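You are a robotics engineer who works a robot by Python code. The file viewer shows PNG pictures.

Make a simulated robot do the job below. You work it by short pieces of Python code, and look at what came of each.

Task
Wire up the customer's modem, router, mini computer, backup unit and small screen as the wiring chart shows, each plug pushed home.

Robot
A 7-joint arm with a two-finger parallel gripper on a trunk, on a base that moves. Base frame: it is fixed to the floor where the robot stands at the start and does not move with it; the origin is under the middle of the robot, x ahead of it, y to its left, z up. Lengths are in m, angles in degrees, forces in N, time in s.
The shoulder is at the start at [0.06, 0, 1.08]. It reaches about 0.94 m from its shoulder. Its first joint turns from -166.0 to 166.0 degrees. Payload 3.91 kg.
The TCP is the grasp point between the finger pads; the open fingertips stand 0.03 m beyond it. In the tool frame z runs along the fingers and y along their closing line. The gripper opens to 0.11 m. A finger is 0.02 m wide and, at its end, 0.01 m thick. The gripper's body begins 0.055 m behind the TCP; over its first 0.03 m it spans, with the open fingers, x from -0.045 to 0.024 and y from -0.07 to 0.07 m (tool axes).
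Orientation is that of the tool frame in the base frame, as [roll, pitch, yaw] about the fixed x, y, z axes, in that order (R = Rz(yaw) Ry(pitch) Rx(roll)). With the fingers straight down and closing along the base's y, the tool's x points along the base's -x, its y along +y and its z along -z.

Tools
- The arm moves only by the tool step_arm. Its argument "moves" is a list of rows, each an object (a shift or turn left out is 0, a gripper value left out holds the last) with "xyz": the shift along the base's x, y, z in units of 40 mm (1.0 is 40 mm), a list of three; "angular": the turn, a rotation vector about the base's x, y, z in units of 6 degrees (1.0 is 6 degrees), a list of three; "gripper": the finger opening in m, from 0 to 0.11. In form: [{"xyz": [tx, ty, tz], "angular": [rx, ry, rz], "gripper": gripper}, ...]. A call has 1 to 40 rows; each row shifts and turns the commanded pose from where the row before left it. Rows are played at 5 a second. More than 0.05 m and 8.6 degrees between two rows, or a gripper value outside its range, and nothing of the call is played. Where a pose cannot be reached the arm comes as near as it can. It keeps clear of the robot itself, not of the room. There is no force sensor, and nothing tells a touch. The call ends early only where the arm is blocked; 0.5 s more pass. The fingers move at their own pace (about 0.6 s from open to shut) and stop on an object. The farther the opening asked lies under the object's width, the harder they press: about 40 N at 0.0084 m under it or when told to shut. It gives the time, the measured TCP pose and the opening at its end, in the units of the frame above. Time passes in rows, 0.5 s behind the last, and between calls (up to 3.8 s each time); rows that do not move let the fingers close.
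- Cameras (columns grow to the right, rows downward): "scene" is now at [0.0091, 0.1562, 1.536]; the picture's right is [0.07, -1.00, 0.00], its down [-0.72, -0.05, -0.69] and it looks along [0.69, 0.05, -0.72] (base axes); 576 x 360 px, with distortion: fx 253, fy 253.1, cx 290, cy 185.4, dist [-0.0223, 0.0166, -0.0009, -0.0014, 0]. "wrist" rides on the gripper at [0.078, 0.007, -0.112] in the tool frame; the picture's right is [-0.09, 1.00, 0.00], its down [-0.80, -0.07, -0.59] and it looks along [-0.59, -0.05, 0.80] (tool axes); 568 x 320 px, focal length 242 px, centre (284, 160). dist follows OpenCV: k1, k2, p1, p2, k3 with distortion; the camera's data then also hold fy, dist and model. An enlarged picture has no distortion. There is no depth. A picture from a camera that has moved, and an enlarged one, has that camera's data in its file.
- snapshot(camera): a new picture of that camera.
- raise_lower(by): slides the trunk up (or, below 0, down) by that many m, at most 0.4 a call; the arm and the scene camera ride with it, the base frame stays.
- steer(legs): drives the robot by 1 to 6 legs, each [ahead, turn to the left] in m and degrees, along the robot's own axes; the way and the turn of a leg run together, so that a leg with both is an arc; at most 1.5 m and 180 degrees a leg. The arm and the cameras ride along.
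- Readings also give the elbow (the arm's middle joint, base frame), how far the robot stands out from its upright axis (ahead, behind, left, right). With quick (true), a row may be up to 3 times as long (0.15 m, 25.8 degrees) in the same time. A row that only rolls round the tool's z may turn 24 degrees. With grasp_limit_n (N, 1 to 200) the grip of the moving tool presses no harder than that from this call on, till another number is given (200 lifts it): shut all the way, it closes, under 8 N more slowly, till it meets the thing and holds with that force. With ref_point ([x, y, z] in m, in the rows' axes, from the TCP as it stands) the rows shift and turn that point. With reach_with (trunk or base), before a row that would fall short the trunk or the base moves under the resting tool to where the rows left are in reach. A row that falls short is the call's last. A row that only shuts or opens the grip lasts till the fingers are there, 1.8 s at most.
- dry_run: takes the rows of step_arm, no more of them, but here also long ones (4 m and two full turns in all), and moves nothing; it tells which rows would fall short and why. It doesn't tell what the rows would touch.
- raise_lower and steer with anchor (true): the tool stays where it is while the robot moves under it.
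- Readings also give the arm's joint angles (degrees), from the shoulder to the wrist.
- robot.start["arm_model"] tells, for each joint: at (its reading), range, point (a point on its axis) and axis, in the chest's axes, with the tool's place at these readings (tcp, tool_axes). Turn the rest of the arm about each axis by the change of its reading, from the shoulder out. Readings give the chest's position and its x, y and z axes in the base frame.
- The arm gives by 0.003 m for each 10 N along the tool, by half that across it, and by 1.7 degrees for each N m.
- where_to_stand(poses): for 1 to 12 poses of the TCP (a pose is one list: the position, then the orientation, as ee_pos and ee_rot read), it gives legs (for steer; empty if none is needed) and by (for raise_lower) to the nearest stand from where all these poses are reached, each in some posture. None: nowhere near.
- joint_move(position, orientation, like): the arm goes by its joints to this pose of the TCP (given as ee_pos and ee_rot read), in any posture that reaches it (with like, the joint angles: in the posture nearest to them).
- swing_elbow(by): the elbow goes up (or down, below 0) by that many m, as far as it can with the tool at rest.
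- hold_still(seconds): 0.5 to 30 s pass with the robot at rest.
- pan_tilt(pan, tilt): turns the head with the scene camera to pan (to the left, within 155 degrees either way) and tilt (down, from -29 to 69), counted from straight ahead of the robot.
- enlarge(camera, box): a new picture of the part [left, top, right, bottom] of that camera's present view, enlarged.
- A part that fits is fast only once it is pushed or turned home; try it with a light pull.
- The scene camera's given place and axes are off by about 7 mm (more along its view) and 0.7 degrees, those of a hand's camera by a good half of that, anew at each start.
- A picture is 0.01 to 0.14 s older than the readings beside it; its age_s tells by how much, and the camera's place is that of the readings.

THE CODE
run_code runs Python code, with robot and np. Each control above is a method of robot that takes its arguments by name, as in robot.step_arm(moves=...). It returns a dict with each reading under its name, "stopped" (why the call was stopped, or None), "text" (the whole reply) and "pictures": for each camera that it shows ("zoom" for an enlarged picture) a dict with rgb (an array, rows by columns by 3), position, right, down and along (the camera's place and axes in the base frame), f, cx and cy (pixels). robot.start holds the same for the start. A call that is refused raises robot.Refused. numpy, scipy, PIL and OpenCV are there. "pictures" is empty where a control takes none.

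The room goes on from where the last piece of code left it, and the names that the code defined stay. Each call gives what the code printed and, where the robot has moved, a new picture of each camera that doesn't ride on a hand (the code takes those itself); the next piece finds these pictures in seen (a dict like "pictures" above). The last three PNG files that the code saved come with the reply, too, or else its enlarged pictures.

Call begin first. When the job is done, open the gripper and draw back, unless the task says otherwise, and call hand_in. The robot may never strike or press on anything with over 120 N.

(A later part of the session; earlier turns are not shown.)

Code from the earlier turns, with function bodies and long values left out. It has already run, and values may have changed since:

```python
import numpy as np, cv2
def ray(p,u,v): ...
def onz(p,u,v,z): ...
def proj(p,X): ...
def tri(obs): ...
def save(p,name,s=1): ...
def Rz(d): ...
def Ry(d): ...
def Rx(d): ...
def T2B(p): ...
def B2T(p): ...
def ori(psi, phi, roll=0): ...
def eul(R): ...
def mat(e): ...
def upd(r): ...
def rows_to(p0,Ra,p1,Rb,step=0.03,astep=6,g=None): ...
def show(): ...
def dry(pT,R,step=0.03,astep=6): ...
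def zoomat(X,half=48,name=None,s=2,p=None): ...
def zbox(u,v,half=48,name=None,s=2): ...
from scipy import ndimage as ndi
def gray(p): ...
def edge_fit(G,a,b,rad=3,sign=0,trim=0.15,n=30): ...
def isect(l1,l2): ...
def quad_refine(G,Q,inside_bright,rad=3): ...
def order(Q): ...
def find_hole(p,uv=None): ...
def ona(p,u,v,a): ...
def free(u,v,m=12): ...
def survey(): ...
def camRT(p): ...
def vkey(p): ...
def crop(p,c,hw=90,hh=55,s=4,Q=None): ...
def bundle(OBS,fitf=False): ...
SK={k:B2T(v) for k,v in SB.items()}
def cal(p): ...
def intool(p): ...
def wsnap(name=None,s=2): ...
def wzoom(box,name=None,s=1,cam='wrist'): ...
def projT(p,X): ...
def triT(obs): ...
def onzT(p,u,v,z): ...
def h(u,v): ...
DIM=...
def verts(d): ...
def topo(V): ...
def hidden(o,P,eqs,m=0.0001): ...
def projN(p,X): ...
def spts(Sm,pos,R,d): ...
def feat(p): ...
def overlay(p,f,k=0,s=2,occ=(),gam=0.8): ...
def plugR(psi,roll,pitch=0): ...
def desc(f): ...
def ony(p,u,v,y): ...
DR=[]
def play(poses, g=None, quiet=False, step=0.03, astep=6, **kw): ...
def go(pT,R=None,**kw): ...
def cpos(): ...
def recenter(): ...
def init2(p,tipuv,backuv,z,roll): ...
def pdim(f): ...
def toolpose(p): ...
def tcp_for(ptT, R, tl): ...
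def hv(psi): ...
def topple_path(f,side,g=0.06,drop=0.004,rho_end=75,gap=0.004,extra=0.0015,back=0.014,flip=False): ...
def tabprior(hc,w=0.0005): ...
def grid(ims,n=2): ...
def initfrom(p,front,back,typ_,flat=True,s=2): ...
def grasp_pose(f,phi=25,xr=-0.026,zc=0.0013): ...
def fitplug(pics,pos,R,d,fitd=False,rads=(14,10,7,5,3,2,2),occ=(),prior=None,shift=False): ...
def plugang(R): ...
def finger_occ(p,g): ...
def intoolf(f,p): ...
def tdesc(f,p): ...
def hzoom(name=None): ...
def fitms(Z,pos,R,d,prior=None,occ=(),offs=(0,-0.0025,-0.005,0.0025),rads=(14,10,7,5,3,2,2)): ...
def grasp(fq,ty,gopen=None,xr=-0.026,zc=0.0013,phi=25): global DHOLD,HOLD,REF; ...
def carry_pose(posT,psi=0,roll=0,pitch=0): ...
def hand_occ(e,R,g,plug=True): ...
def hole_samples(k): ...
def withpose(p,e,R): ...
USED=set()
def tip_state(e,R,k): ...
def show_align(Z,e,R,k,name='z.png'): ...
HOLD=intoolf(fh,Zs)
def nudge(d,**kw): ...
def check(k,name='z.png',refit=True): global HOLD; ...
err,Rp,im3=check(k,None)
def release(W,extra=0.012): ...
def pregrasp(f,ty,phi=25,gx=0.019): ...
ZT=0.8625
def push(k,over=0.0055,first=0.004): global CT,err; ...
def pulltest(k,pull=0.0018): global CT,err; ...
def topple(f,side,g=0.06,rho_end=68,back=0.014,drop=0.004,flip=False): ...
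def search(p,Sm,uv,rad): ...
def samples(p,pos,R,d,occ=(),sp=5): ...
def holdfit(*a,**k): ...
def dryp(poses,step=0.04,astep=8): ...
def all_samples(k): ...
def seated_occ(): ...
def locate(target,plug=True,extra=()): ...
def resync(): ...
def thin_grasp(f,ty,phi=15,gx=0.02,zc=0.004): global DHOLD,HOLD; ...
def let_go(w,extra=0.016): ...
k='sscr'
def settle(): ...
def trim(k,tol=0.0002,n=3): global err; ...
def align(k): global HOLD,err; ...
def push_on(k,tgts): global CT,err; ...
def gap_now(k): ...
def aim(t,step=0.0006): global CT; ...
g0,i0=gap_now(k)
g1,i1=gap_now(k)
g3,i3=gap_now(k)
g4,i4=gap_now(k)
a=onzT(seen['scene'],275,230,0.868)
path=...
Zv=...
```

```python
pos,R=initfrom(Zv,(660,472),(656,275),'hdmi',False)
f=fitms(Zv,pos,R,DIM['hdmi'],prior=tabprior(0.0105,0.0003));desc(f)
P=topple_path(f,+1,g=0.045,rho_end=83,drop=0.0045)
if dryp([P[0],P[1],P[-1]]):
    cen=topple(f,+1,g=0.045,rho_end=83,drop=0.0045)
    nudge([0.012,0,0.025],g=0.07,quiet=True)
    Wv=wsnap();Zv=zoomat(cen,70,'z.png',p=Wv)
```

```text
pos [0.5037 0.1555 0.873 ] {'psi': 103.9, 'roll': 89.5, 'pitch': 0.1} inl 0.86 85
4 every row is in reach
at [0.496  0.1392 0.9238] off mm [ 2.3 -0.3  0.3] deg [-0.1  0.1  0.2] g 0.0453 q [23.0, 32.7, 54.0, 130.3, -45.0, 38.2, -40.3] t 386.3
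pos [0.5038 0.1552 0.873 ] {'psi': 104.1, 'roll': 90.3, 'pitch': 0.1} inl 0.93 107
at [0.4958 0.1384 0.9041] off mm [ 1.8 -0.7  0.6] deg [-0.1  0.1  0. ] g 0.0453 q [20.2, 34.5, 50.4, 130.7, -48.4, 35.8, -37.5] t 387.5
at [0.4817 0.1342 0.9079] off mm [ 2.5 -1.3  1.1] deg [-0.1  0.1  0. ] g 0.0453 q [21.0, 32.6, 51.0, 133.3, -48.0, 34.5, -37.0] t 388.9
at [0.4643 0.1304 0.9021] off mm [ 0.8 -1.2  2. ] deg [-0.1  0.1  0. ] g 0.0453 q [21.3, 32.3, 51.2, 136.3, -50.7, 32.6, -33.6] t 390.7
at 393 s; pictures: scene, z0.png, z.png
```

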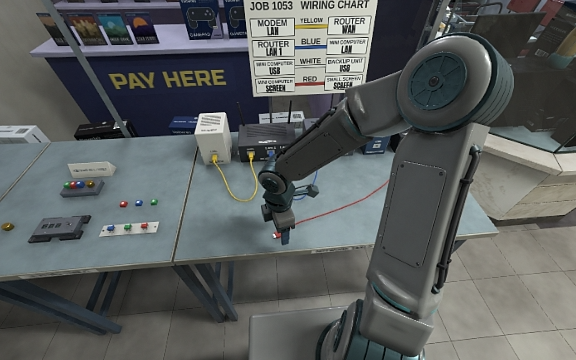

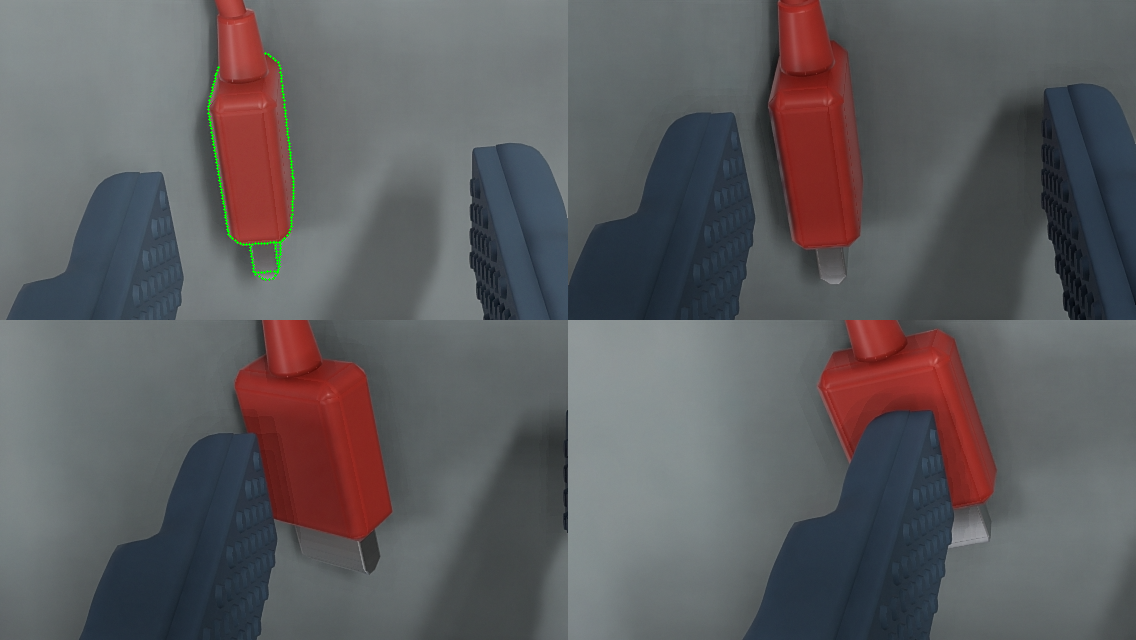

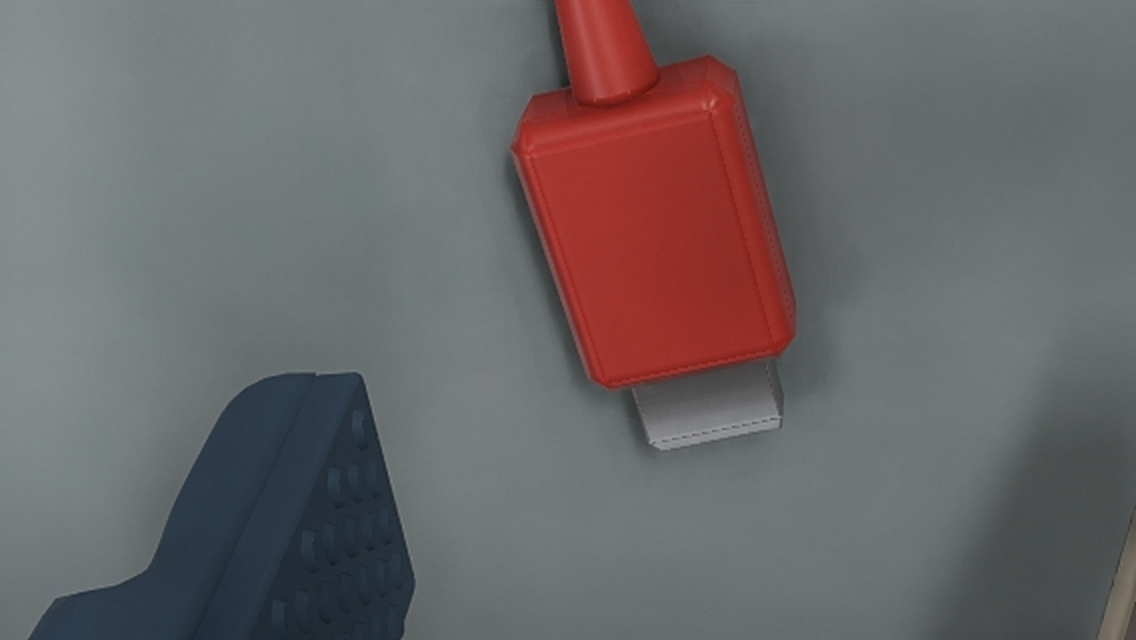

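```python
pos,R=initfrom(Zv,(695,372),(618,120),'hdmi')
f=fitms(Zv,pos,R,DIM['hdmi'],prior=tabprior(0.0055,0.0003),rads=(20,14,10,7,5,3,2,2));desc(f)
DR[:]=[DR[-1],DR[-2],DR[-5],DR[-6]];recenter()
G,RG=grasp_pose(f)
if dryp([(G+[0,0,0.035],RG),(G,RG)]):
    fq=pregrasp(f,'hdmi')
    if fq['inl']>0.6 and abs(plugang(fq['R'])['roll'])<6: grasp(fq,'hdmi',zc=0.001)
```

```text
pos [0.4891 0.1473 0.8676] {'psi': 112.0, 'roll': 0.9, 'pitch': -0.1} inl 0.85 137
recentred [ 1.8068 -0.5288  0.1952 -0.1033  0.2061  0.0901]
5 every row is in reach
at [0.4988 0.1218 0.9093] off mm [ 0.1 -0.6  0.8] deg [ 0.1 -0.   0.2] g 0.04 q [46.2, 51.2, 66.6, 128.9, -37.0, 36.7, -69.0] t 395.2
pos [0.4907 0.1449 0.8682] {'psi': 111.7, 'roll': -0.1, 'pitch': -0.2} inl 0.96 141
at [0.501 0.12  0.892] off mm [0.9 0.1 1.8] deg [0.2 0.1 0. ] g 0.0404 q [44.7, 52.6, 63.5, 128.7, -38.8, 34.7, -68.7] t 396.3
pos [0.4901 0.1453 0.8682] {'psi': 111.9, 'roll': 0.2, 'pitch': -0.6} inl 0.96 169
in tool mm [-15.27  -0.2   32.43] roll,pitch(down+),yaw vs phi25 [0.15 0.78 0.22] tip [-23.37  -0.16  36.34] inl 0.96 169
at [0.5011 0.1195 0.892 ] off mm [ 1.  -0.3  1.8] deg [0.5 0.2 0. ] g 0.0201 q [44.9, 52.8, 63.6, 128.6, -38.7, 34.8, -68.9] t 397.8
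at [0.5018 0.1196 0.9102] off mm [ 1.7 -0.2  0. ] deg [0.4 0.1 0. ] g 0.0201 q [46.8, 51.3, 66.7, 128.6, -36.5, 37.0, -69.4] t 399.3
in tool mm [-15.59  -0.49  32.21] roll,pitch(down+),yaw vs phi25 [-0.02  1.09  0.01] tip [-23.67  -0.49  36.17] inl 0.84 83
at 399 s; pictures: scene, z0.png, z.png
```

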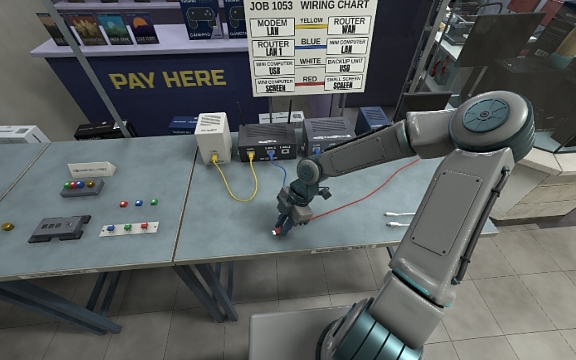

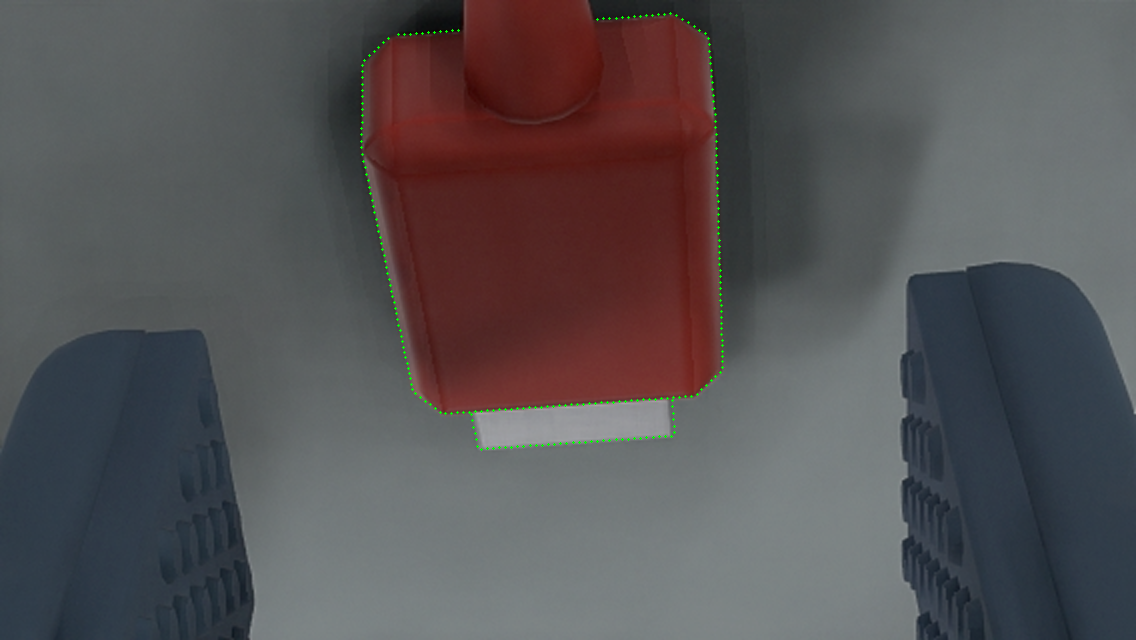

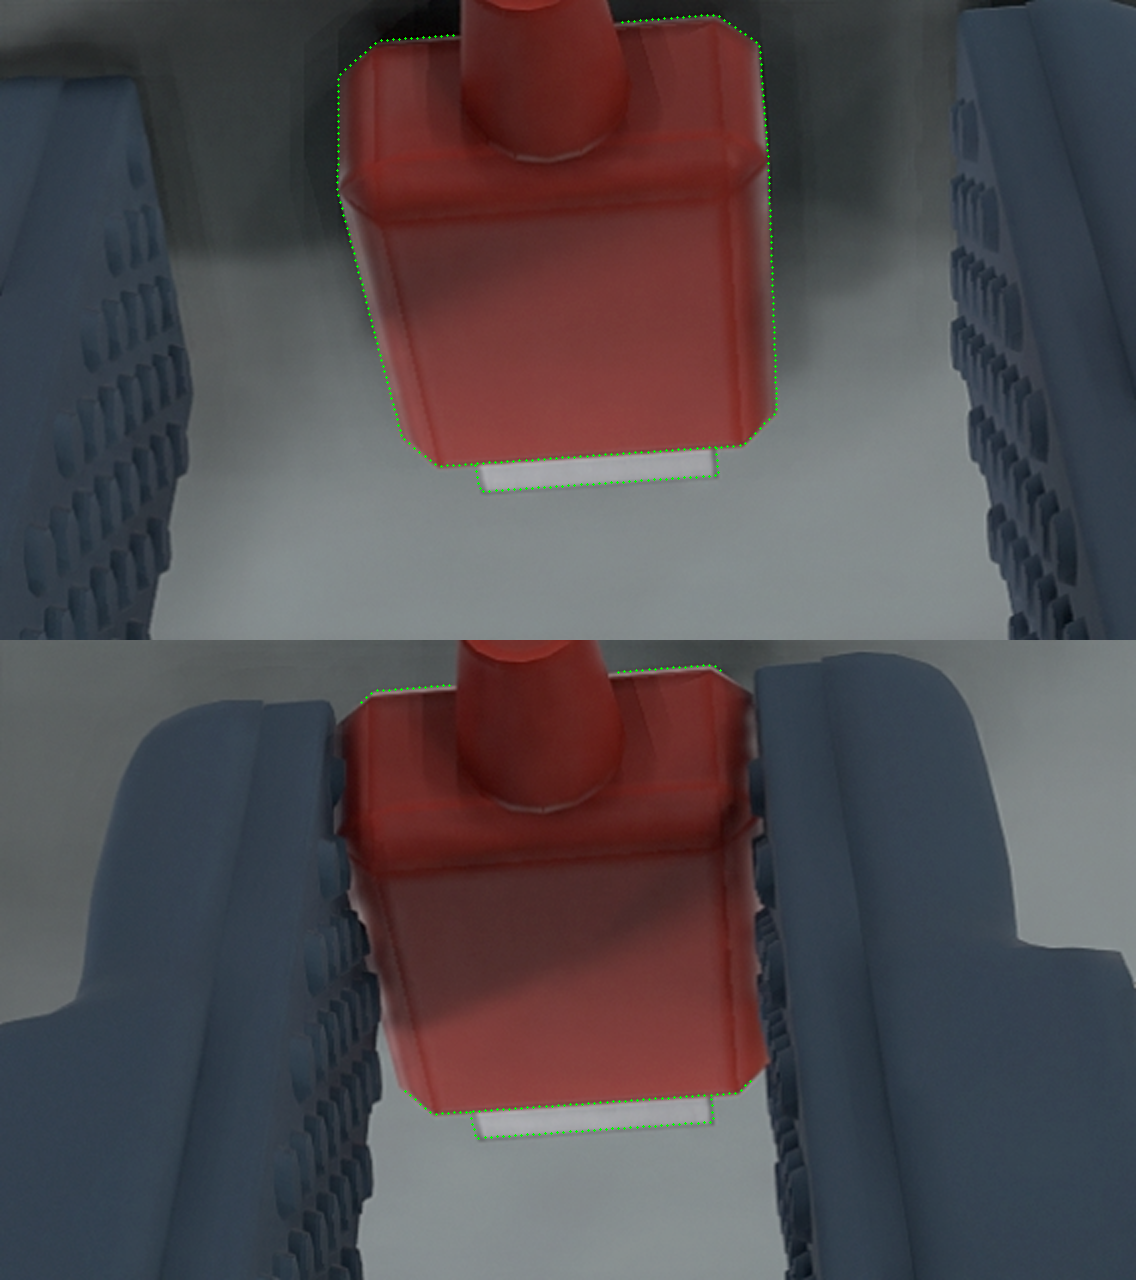

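```python
k='mscr'
path=[carry_pose([0.505,0.125,0.93],105),carry_pose([0.58,0.06,0.97],75),carry_pose([0.68,-0.05,0.98],40),carry_pose([0.745,-0.13,0.95],10),carry_pose([0.775,SK[k][1],SK[k][2]+0.002],0)]
if dryp(path,0.04,10):
    play(path,step=0.012,astep=4);wsnap('w.png');align(k)
```

```text
14 every row is in reach
at [ 0.7479 -0.1538  0.9339] off mm [ 1.  -1.1 -0.7] deg [-0.1 -0.2  0.1] g 0.0201 q [32.2, 40.5, 21.9, 99.4, -19.9, 17.9, -1.2] t 407.5
in tool mm [-15.72  -0.48  32.19] roll,pitch(down+),yaw vs phi25 [-0.01  1.18  0.01] tip [-23.8   -0.48  36.16] inl 0.81 85
 located by [('mlan', 47, 0.28), ('musb', 112, 0.36), ('mscr', 78, 0.25), ('busb', 112, 0.24)] vs readings mm [-0.2 -1.3 -0.5]
 tip-socket mm [-17.66  -1.44  -0.39] body gap 26.66 {'psi': 0.1, 'roll': -0.1, 'pitch': 0.0}
in tool mm [-15.71  -0.49  32.15] roll,pitch(down+),yaw vs phi25 [-0.02  0.52  0.01] tip [-23.83  -0.49  36.02] inl 0.62 84
 located by [('mlan', 47, 0.02), ('musb', 112, 0.23), ('mscr', 45, 0.48), ('busb', 112, 0.22)] vs readings mm [-0.  -0.6 -0.5]
 tip-socket mm [-3.22  0.13  0.2 ] body gap 12.22 {'psi': 0.1, 'roll': -0.2, 'pitch': 0.0}
in tool mm [-15.82  -0.5   32.1 ] roll,pitch(down+),yaw vs phi25 [-0.    0.97  0.05] tip [-23.91  -0.49  36.04] inl 0.5 88
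 located by [('mlan', 47, 0.21), ('musb', 112, 0.21), ('mscr', 45, 0.2), ('busb', 112, 0.29)] vs readings mm [-0.1 -0.5 -0.5]
 tip-socket mm [-3.25  0.17  0.19] body gap 12.25 {'psi': 0.1, 'roll': -0.2, 'pitch': 0.0}
in tool mm [-15.82  -0.5   32.1 ] roll,pitch(down+),yaw vs phi25 [-0.    0.97  0.05] tip [-23.91  -0.49  36.04] inl 0.5 88
 located by [('mlan', 47, 0.21), ('musb', 112, 0.2), ('mscr', 45, 0.2), ('busb', 112, 0.29)] vs readings mm [-0.1 -0.5 -0.5]
 tip-socket mm [-3.25  0.17  0.19] body gap 12.25 {'psi': 0.1, 'roll': -0.2, 'pitch': 0.0}
at 413 s; pictures: scene, w.png, z0.png
```

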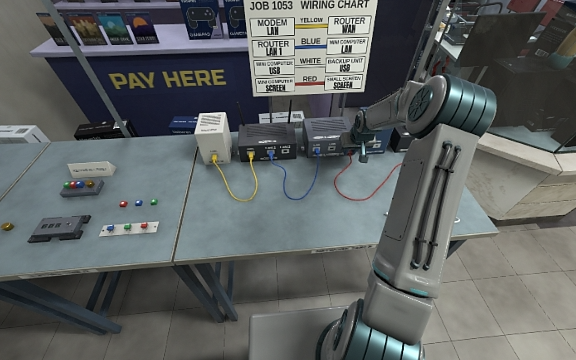

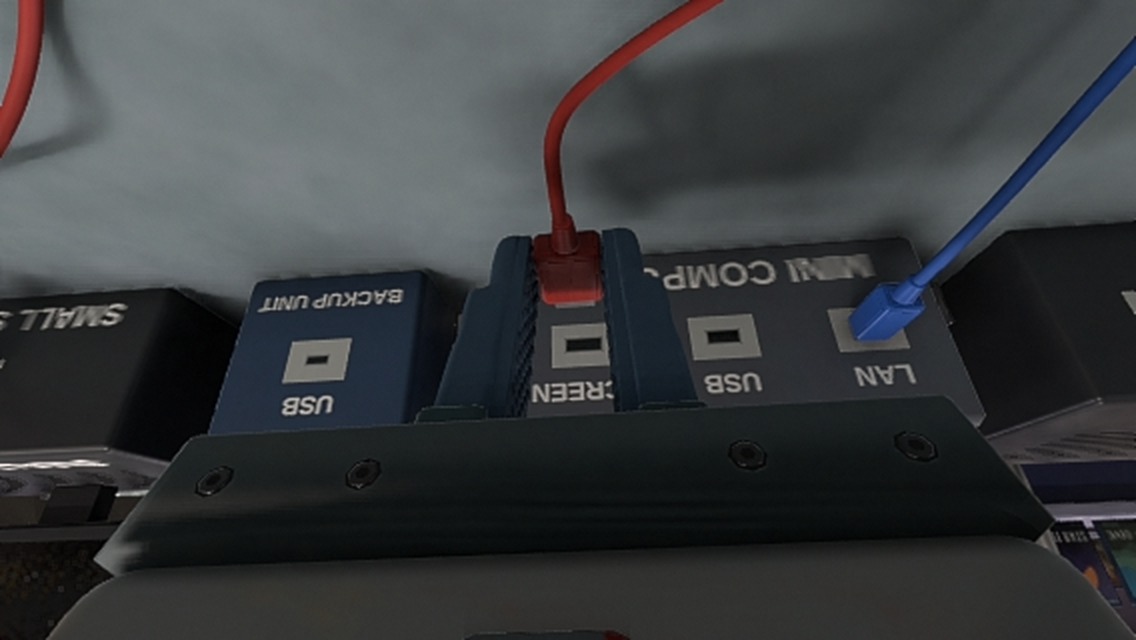

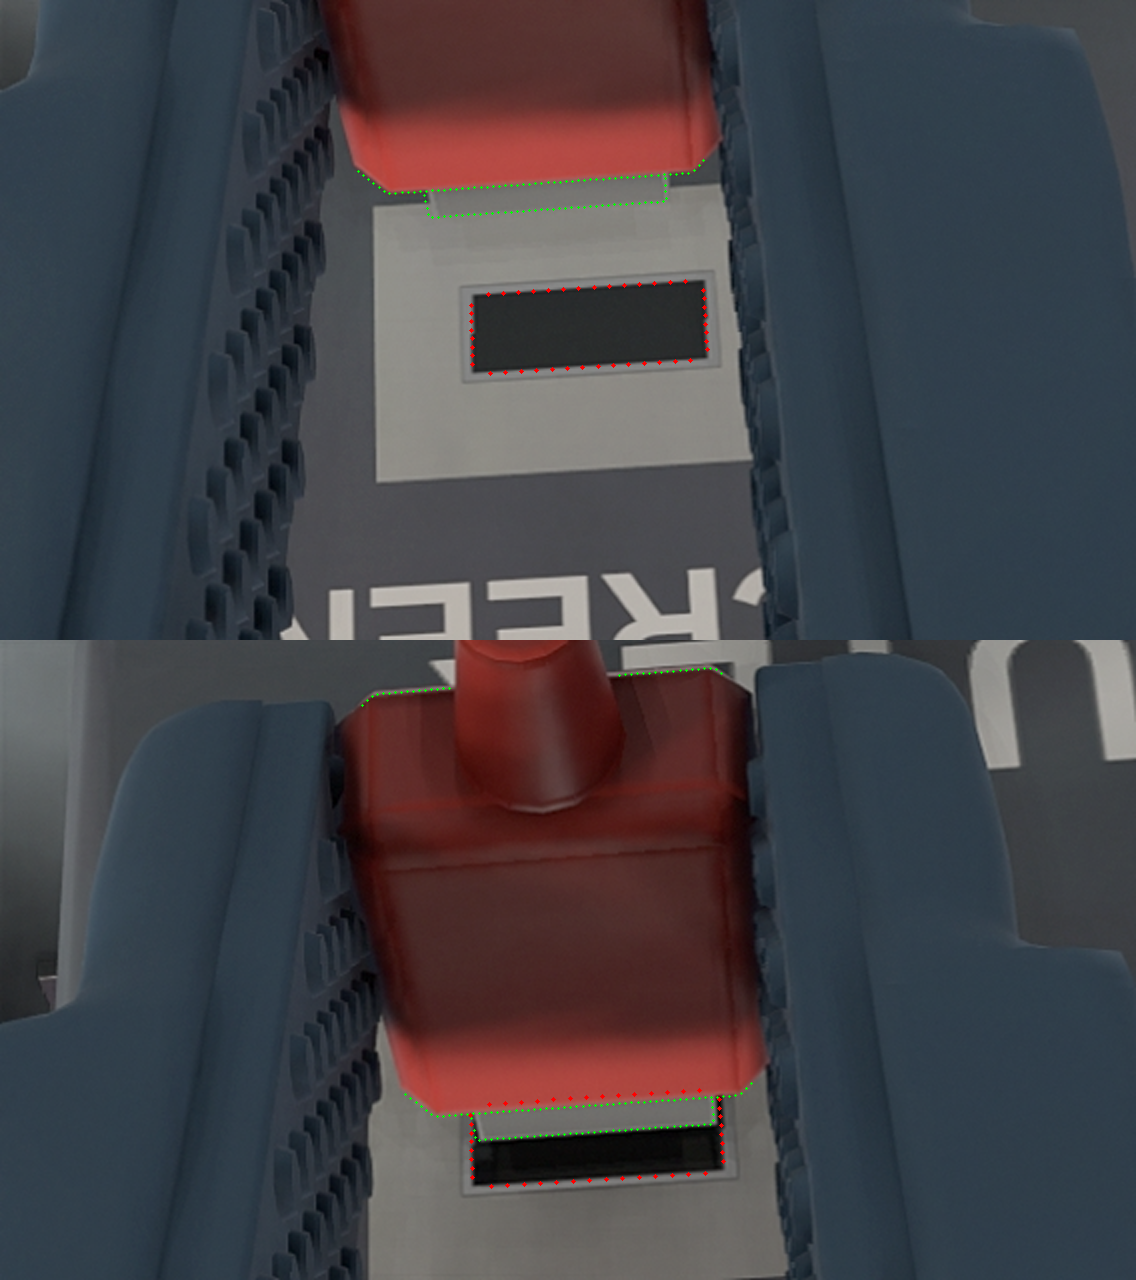

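```python
CT=err[0]
push_on(k,[0.003,0.007,0.010,0.0115,0.013,0.0145])
gap_now(k);
```

```text
aim 3.0
in tool mm [-15.75  -0.49  32.17] roll,pitch(down+),yaw vs phi25 [ 0.03  1.09 -0.01] tip [-23.83  -0.49  36.13] inl 0.77 83
 located by [('mlan', 47, 0.18), ('musb', 112, 0.19), ('mscr', 35, 0.18), ('busb', 112, 0.24)] vs readings mm [-0.5 -0.4  0.2]
 tip-socket mm [ 1.09 -0.51  0.37] body gap 7.91 {'psi': 0.1, 'roll': -0.1, 'pitch': -0.0}
aim 7.0
in tool mm [-15.7   -0.48  32.19] roll,pitch(down+),yaw vs phi25 [-0.    1.44  0.05] tip [-23.76  -0.48  36.2 ] inl 0.64 85
 located by [('mlan', 47, 0.18), ('musb', 112, 0.2), ('mscr', 22, 0.02), ('busb', 112, 0.24)] vs readings mm [-1.9 -1.  -0.7]
 tip-socket mm [ 3.06 -0.2   0.3 ] body gap 5.94 {'psi': 0.1, 'roll': -0.1, 'pitch': -0.2}
aim 10.0
in tool mm [-15.73  -0.5   32.18] roll,pitch(down+),yaw vs phi25 [0.01 1.29 0.02] tip [-23.8   -0.49  36.17] inl 0.56 87
 located by [('mlan', 47, 0.25), ('musb', 112, 0.25), ('mscr', 20, 0.01), ('busb', 112, 0.23)] vs readings mm [-1.4 -1.3 -0.3]
 tip-socket mm [ 5.95 -0.15  0.33] body gap 3.05 {'psi': 0.1, 'roll': -0.1, 'pitch': -0.3}
aim 11.5
in tool mm [-15.72  -0.49  32.19] roll,pitch(down+),yaw vs phi25 [0.02 1.28 0.02] tip [-23.79  -0.49  36.17] inl 0.59 87
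 located by [('mlan', 47, 0.25), ('musb', 112, 0.23), ('mscr', 20, 0.12), ('busb', 112, 0.27)] vs readings mm [-1.6 -0.5 -0. ]
 tip-socket mm [ 7.21 -0.14  0.31] body gap 1.79 {'psi': 0.1, 'roll': -0.1, 'pitch': -0.3}
aim 13.0
in tool mm [-15.71  -0.5   32.2 ] roll,pitch(down+),yaw vs phi25 [0.02 1.3  0.02] tip [-23.78  -0.49  36.18] inl 0.54 87
 located by [('mlan', 47, 0.26), ('musb', 112, 0.21), ('mscr', 20, 0.24), ('busb', 112, 0.27)] vs readings mm [-1.7 -0.6 -0.3]
 tip-socket mm [ 8.29 -0.13  0.3 ] body gap 0.71 {'psi': 0.1, 'roll': -0.1, 'pitch': -0.3}
aim 14.5
in tool mm [-15.71  -0.5   32.2 ] roll,pitch(down+),yaw vs phi25 [0.01 1.32 0.02] tip [-23.78  -0.49  36.19] inl 0.56 87
 located by [('mlan', 47, 0.09), ('musb', 112, 0.21), ('mscr', 20, 0.03), ('busb', 112, 0.28)] vs readings mm [-2.4 -0.7 -0.4]
 tip-socket mm [ 8.38 -0.14  0.3 ] body gap 0.62 {'psi': 0.0, 'roll': -0.1, 'pitch': -0.4}
depths [1.09 3.06 5.95 7.21 8.29 8.38]
aim 14.5 gap by plate edge mm -0.15
at 421 s; pictures: scene, z.png
```

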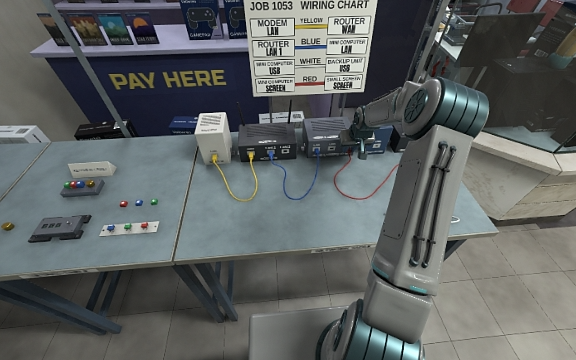

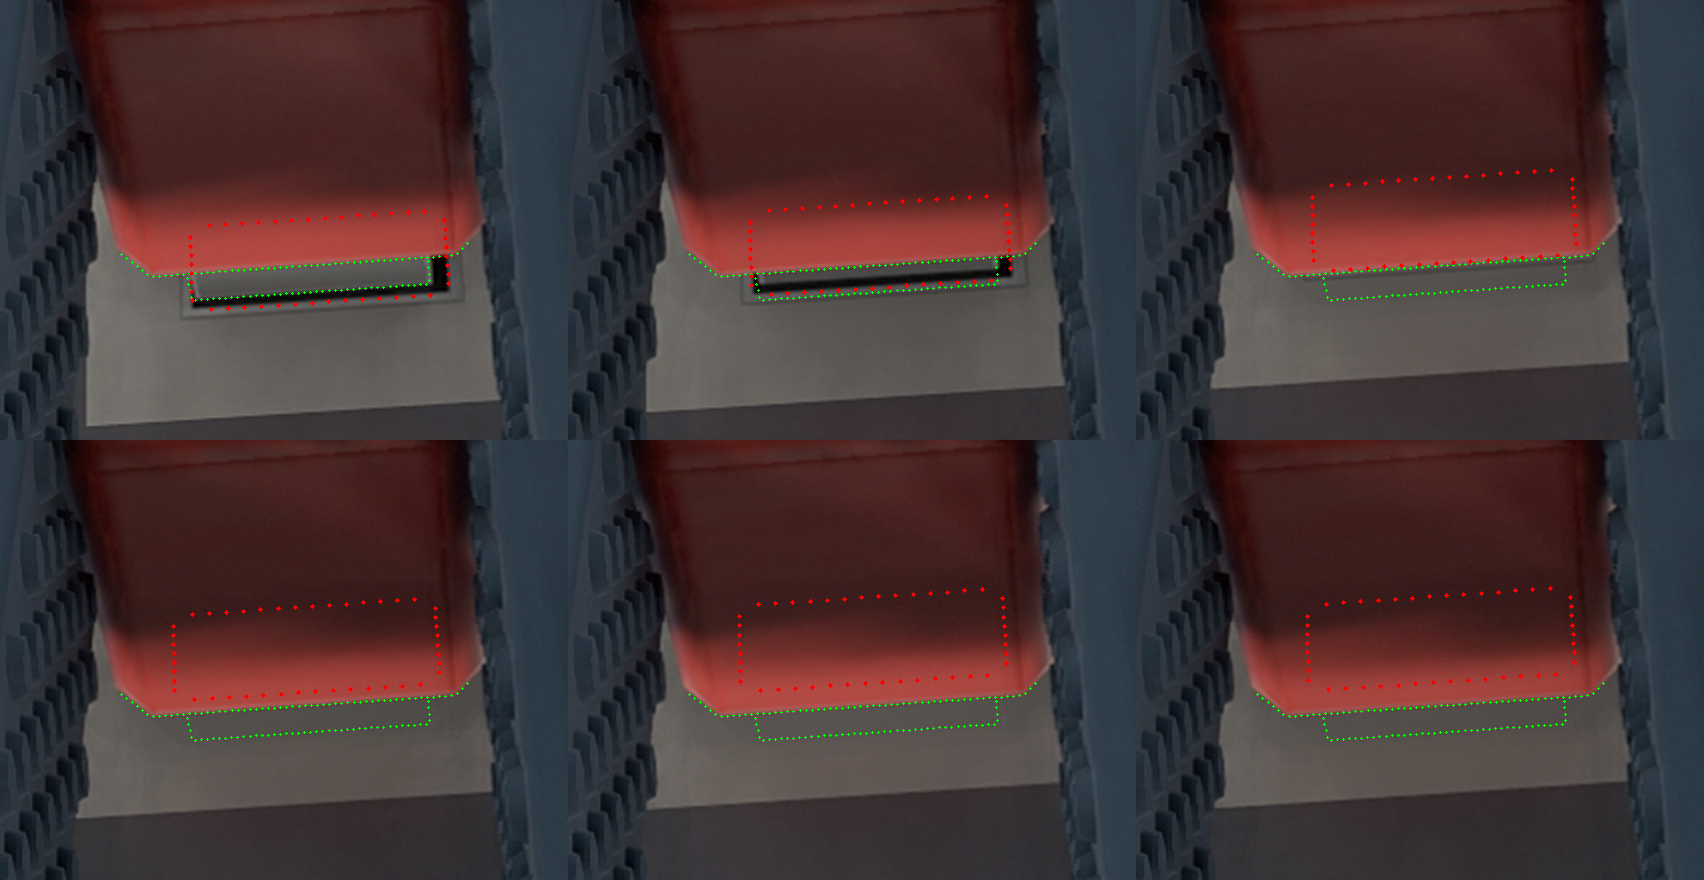

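```python
aim(0.0155);g1,_=gap_now(k)
aim(0.0068);g2,_=gap_now(k)
aim(0.0092);g3,_=gap_now(k)
if g2-g1<0.0006:
    release(0.021);USED.add(k)
    go(cpos()+[-0.03,0,0.03],g=0.09,quiet=True)
    Zv=zoomat(SK[k]-[0.012,0,0],55,'z0.png')
    path=[(np.array([0.6,-0.22,1.03]),ori(50,15)),(np.array([0.51,-0.25,1.0]),ori(82,12)),(np.array([0.51,-0.25,0.955]),ori(82,12))]
    if dryp(path):
        play(path)
        Wv=wsnap('w.png');Zv=zoomat([0.512,-0.225,0.87],70,p=Wv)
        fw1=fitms(Zv,T2B([0.5338,-0.2156,ZT+0.007]),plugR(82,90),DIM['usbc'],prior=tabprior(0.007,0.0003));desc(fw1)
        fw2=fitms(Zv,T2B([0.4935,-0.2124,ZT+0.0085]),plugR(82,90),DIM['usba'],prior=tabprior(0.0085,0.0003));desc(fw2)
        save(np.vstack([overlay(Zv,fw1),overlay(Zv,fw2)]),'z.png')
```

```text
aim 15.5 gap by plate edge mm -0.2
aim 6.8 gap by plate edge mm 0.05
aim 9.2 gap by plate edge mm -0.0
at [ 0.7678 -0.1514  0.9791] off mm [ 0.4 -0.2 -0.7] deg [-0.1 -0.3 -0.1] g 0.0326 q [33.1, 39.2, 25.3, 93.7, -19.6, 25.4, -1.0] t 429.2
14 every row is in reach
at [ 0.5114 -0.2523  0.9545] off mm [ 1.4 -2.3 -0.5] deg [ 0.1 -0.2 -0. ] g 0.0896 q [82.4, 41.1, 57.3, 113.1, -29.6, 51.0, -93.1] t 434.2
pos [ 0.5334 -0.2147  0.8695] {'psi': 82.0, 'roll': 90.5, 'pitch': 0.1} inl 0.93 69
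pos [ 0.4932 -0.2116  0.871 ] {'psi': 81.7, 'roll': 89.4, 'pitch': -0.2} inl 0.9 86
at 434 s; pictures: scene, z0.png, w.png, z.png
```

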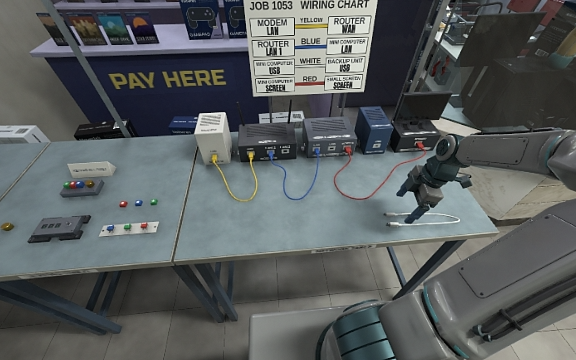

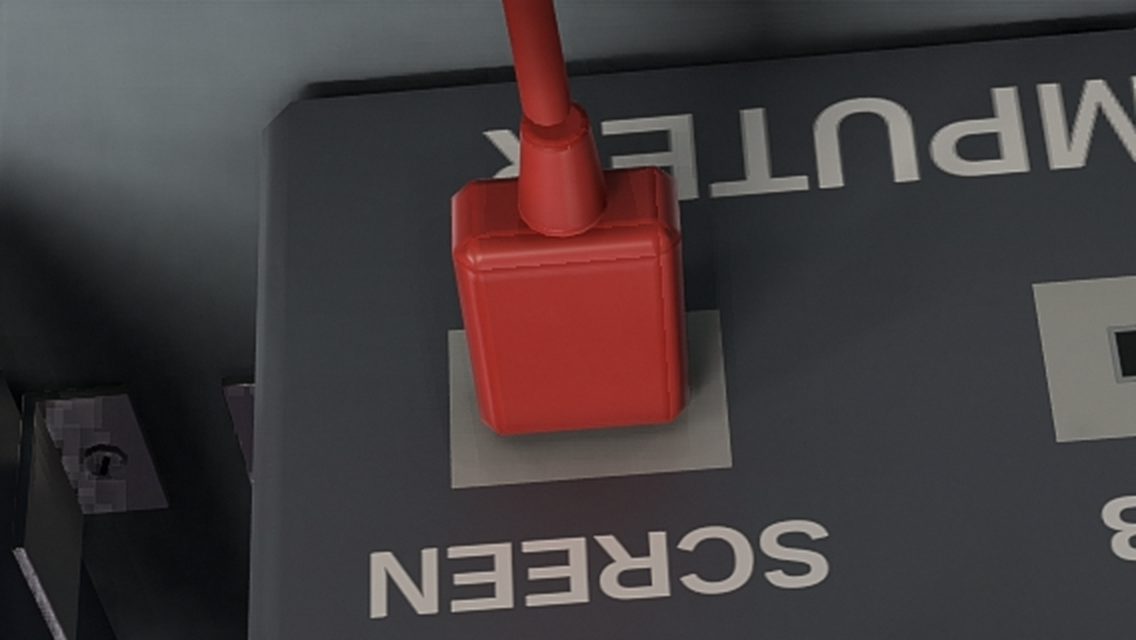

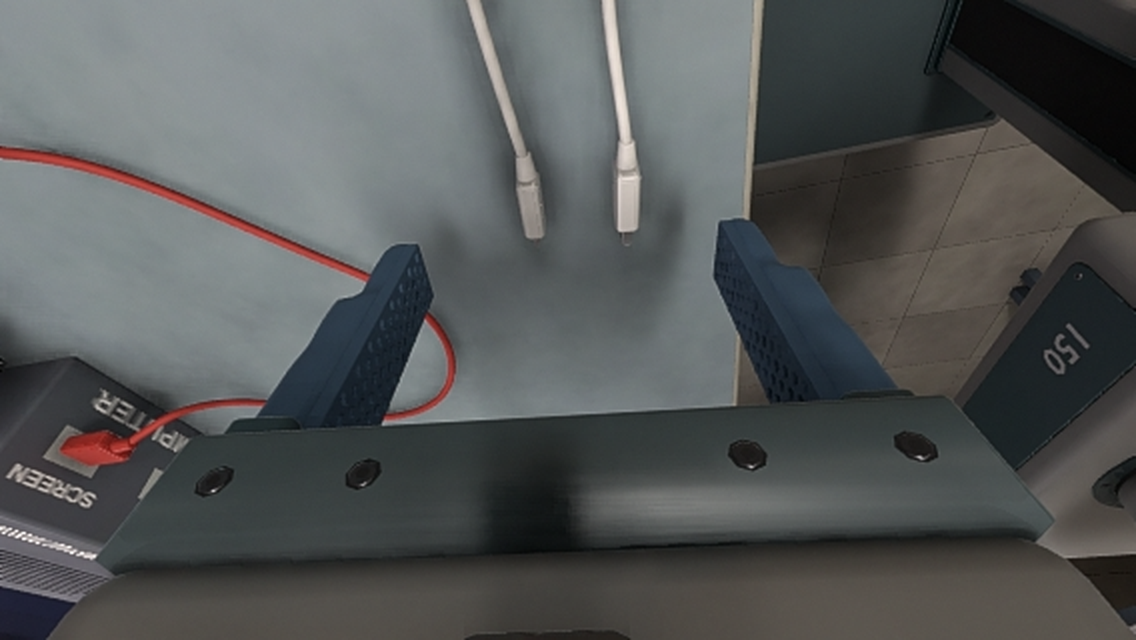

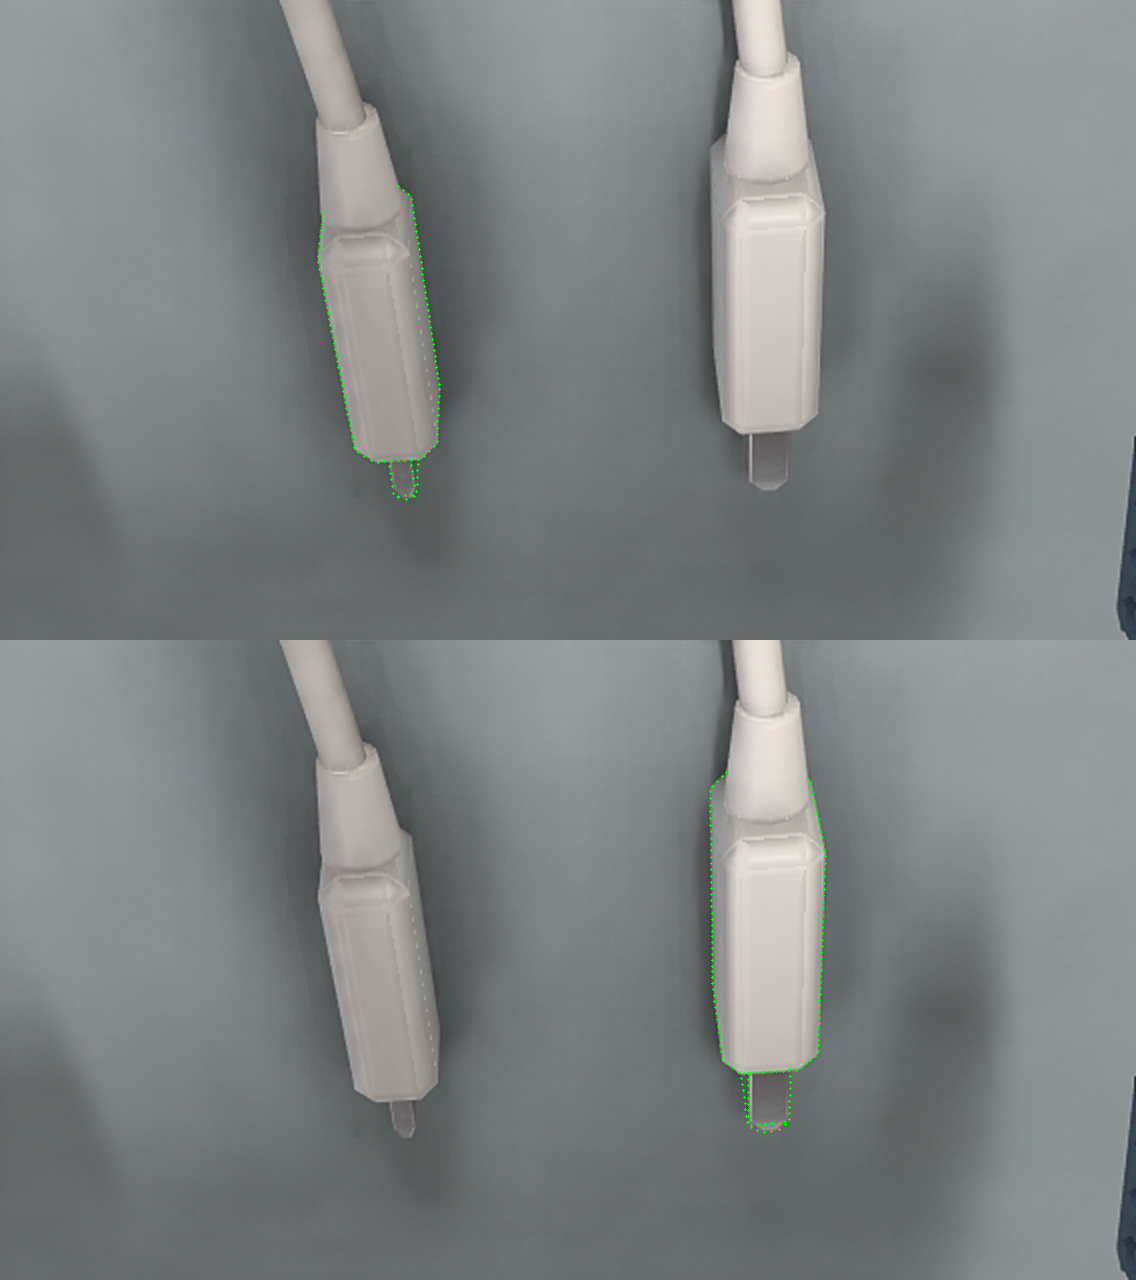

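```python
DR[:]=[DR[-1],np.array([0.8,-1.0,0,0,-0.1,0])];recenter()
cen=topple(fw1,-1,g=0.05,rho_end=76,drop=0.004)
nudge([-0.02,0,0.025],g=0.09,quiet=True)
Wv=wsnap('w.png');Zv=zoomat(cen+[-0.015,0,0],80,'z.png',p=Wv)
```

```text
recentred [ 1.1163 -1.6542 -0.25    0.0359 -0.1538 -0.0009]
at [ 0.5481 -0.2294  0.9167] off mm [ 0.6  0.5 -0.3] deg [ 0.3 -0.1  0. ] g 0.0501 q [66.0, 40.4, 47.2, 114.1, -42.4, 44.4, -76.0] t 436.3
pos [ 0.5331 -0.2148  0.8696] {'psi': 81.9, 'roll': 89.2, 'pitch': -0.1} inl 0.85 89
at [ 0.5485 -0.23    0.8983] off mm [1.4 0.  1.3] deg [ 0.3 -0.   0.2] g 0.0501 q [64.4, 42.2, 44.9, 114.4, -44.4, 42.3, -74.5] t 437.4
at [ 0.559  -0.2308  0.8998] off mm [ 0.3  0.9 -0.4] deg [ 0.3 -0.   0.1] g 0.0501 q [63.4, 43.0, 45.0, 112.1, -43.9, 43.7, -74.8] t 438.8
at [ 0.5697 -0.2325  0.898 ] off mm [ 0.9  0.6 -0.3] deg [ 0.3 -0.1  0.1] g 0.05 q [62.3, 44.0, 44.7, 110.3, -43.9, 44.4, -74.9] t 440.4
at 442 s; pictures: scene, z0.png, w.png, z.png
```

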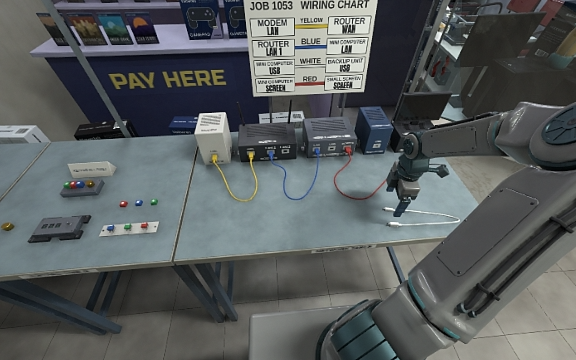

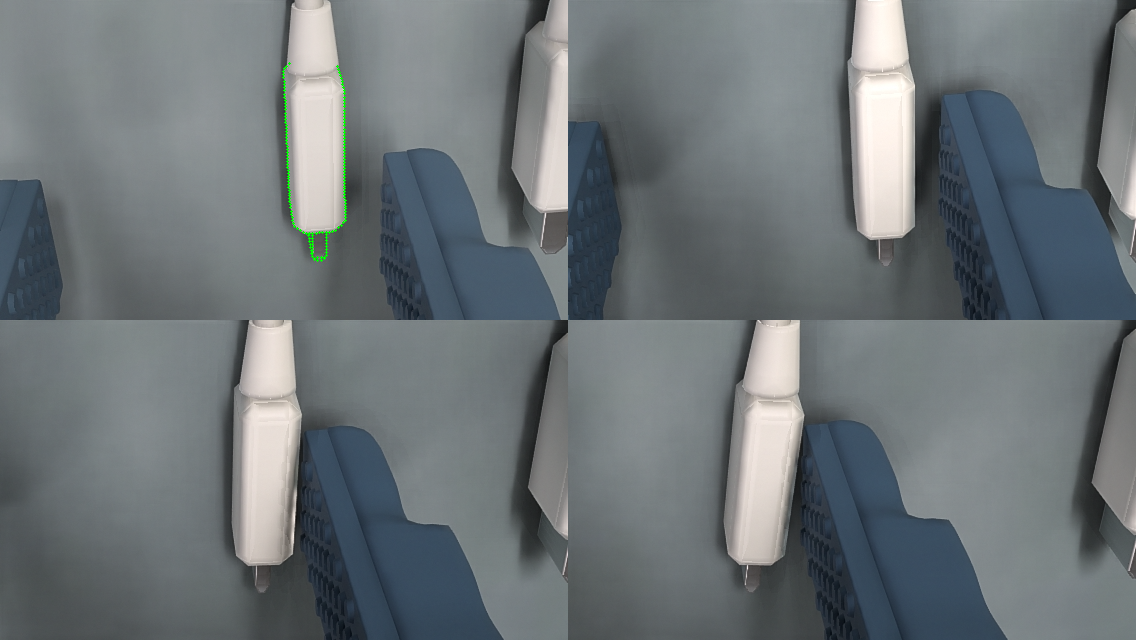

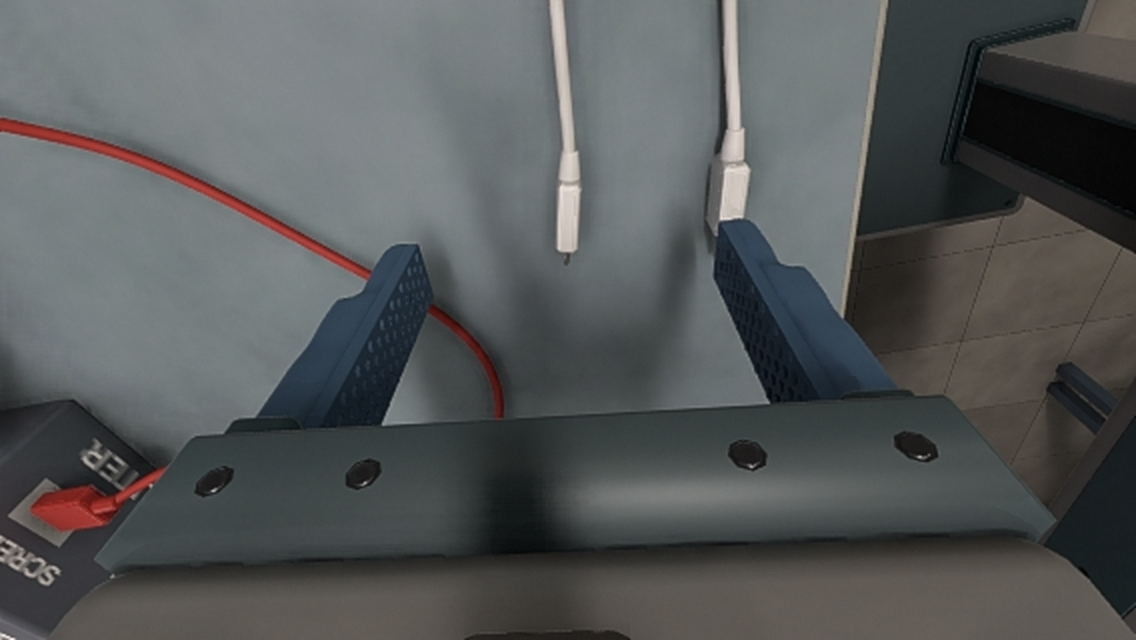

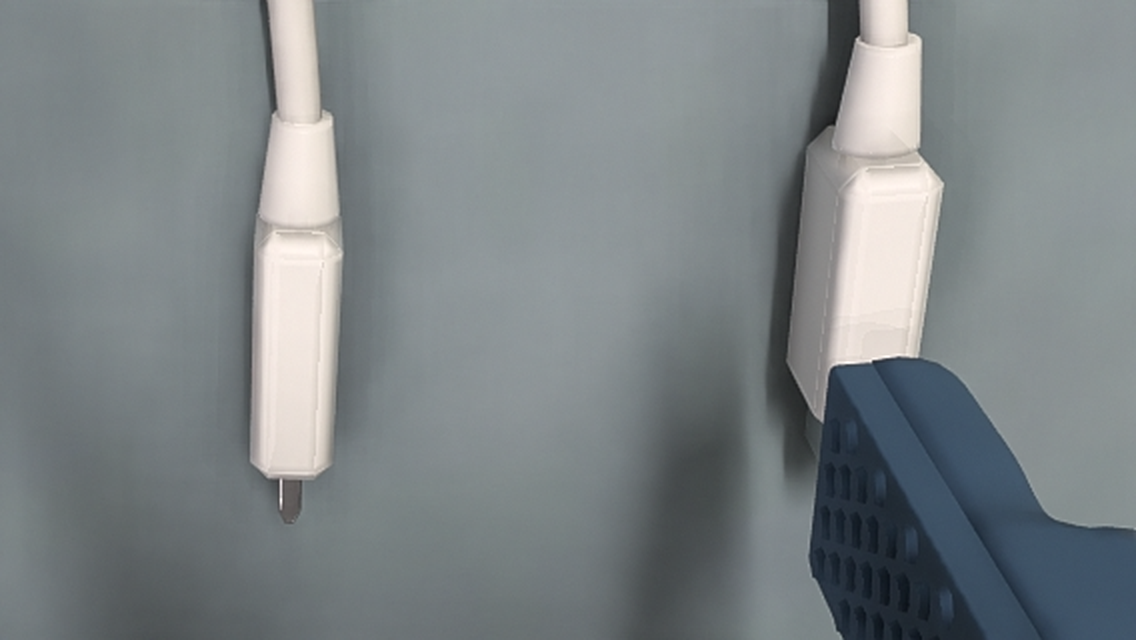

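```python
pos,R=initfrom(Zv,(291,477),(299,247),'usbc',False)
fw1=fitms(Zv,pos,R,DIM['usbc'],prior=tabprior(0.007,0.0003));desc(fw1)
cen=topple(fw1,+1,g=0.04,rho_end=76,drop=0.0038)
nudge([0.005,0,0.025],g=0.11,quiet=True)
Wv=wsnap('w.png');Zv=zoomat(cen+[-0.02,0,0],80,'z.png',p=Wv)
```

```text
pos [ 0.5544 -0.218   0.8695] {'psi': 75.2, 'roll': 90.3, 'pitch': -0.0} inl 0.9 68
at [ 0.5404 -0.2266  0.9165] off mm [ 1.   1.1 -0.7] deg [ 0.1 -0.1  0.1] g 0.0399 q [65.7, 38.9, 45.8, 115.7, -41.1, 42.8, -70.2] t 444.1
pos [ 0.5539 -0.2185  0.8695] {'psi': 75.1, 'roll': 89.6, 'pitch': -0.1} inl 0.88 89
at [ 0.5413 -0.2292  0.897 ] off mm [ 2.4 -1.1 -0.2] deg [ 0.1 -0.1  0.3] g 0.0399 q [64.0, 40.8, 43.4, 116.0, -43.3, 40.5, -68.7] t 445.3
at [ 0.5293 -0.225   0.9002] off mm [ 1.8  0.  -0.1] deg [ 0.1 -0.1  0.2] g 0.0399 q [65.2, 39.3, 43.8, 118.3, -43.0, 39.5, -68.8] t 446.6
at [ 0.519  -0.2222  0.8982] off mm [ 1.4  0.2 -0.1] deg [ 0.1 -0.3  0.4] g 0.0402 q [65.9, 38.4, 43.5, 120.3, -43.4, 38.0, -68.5] t 448.2
at 450 s; pictures: scene, z0.png, w.png, z.png
```

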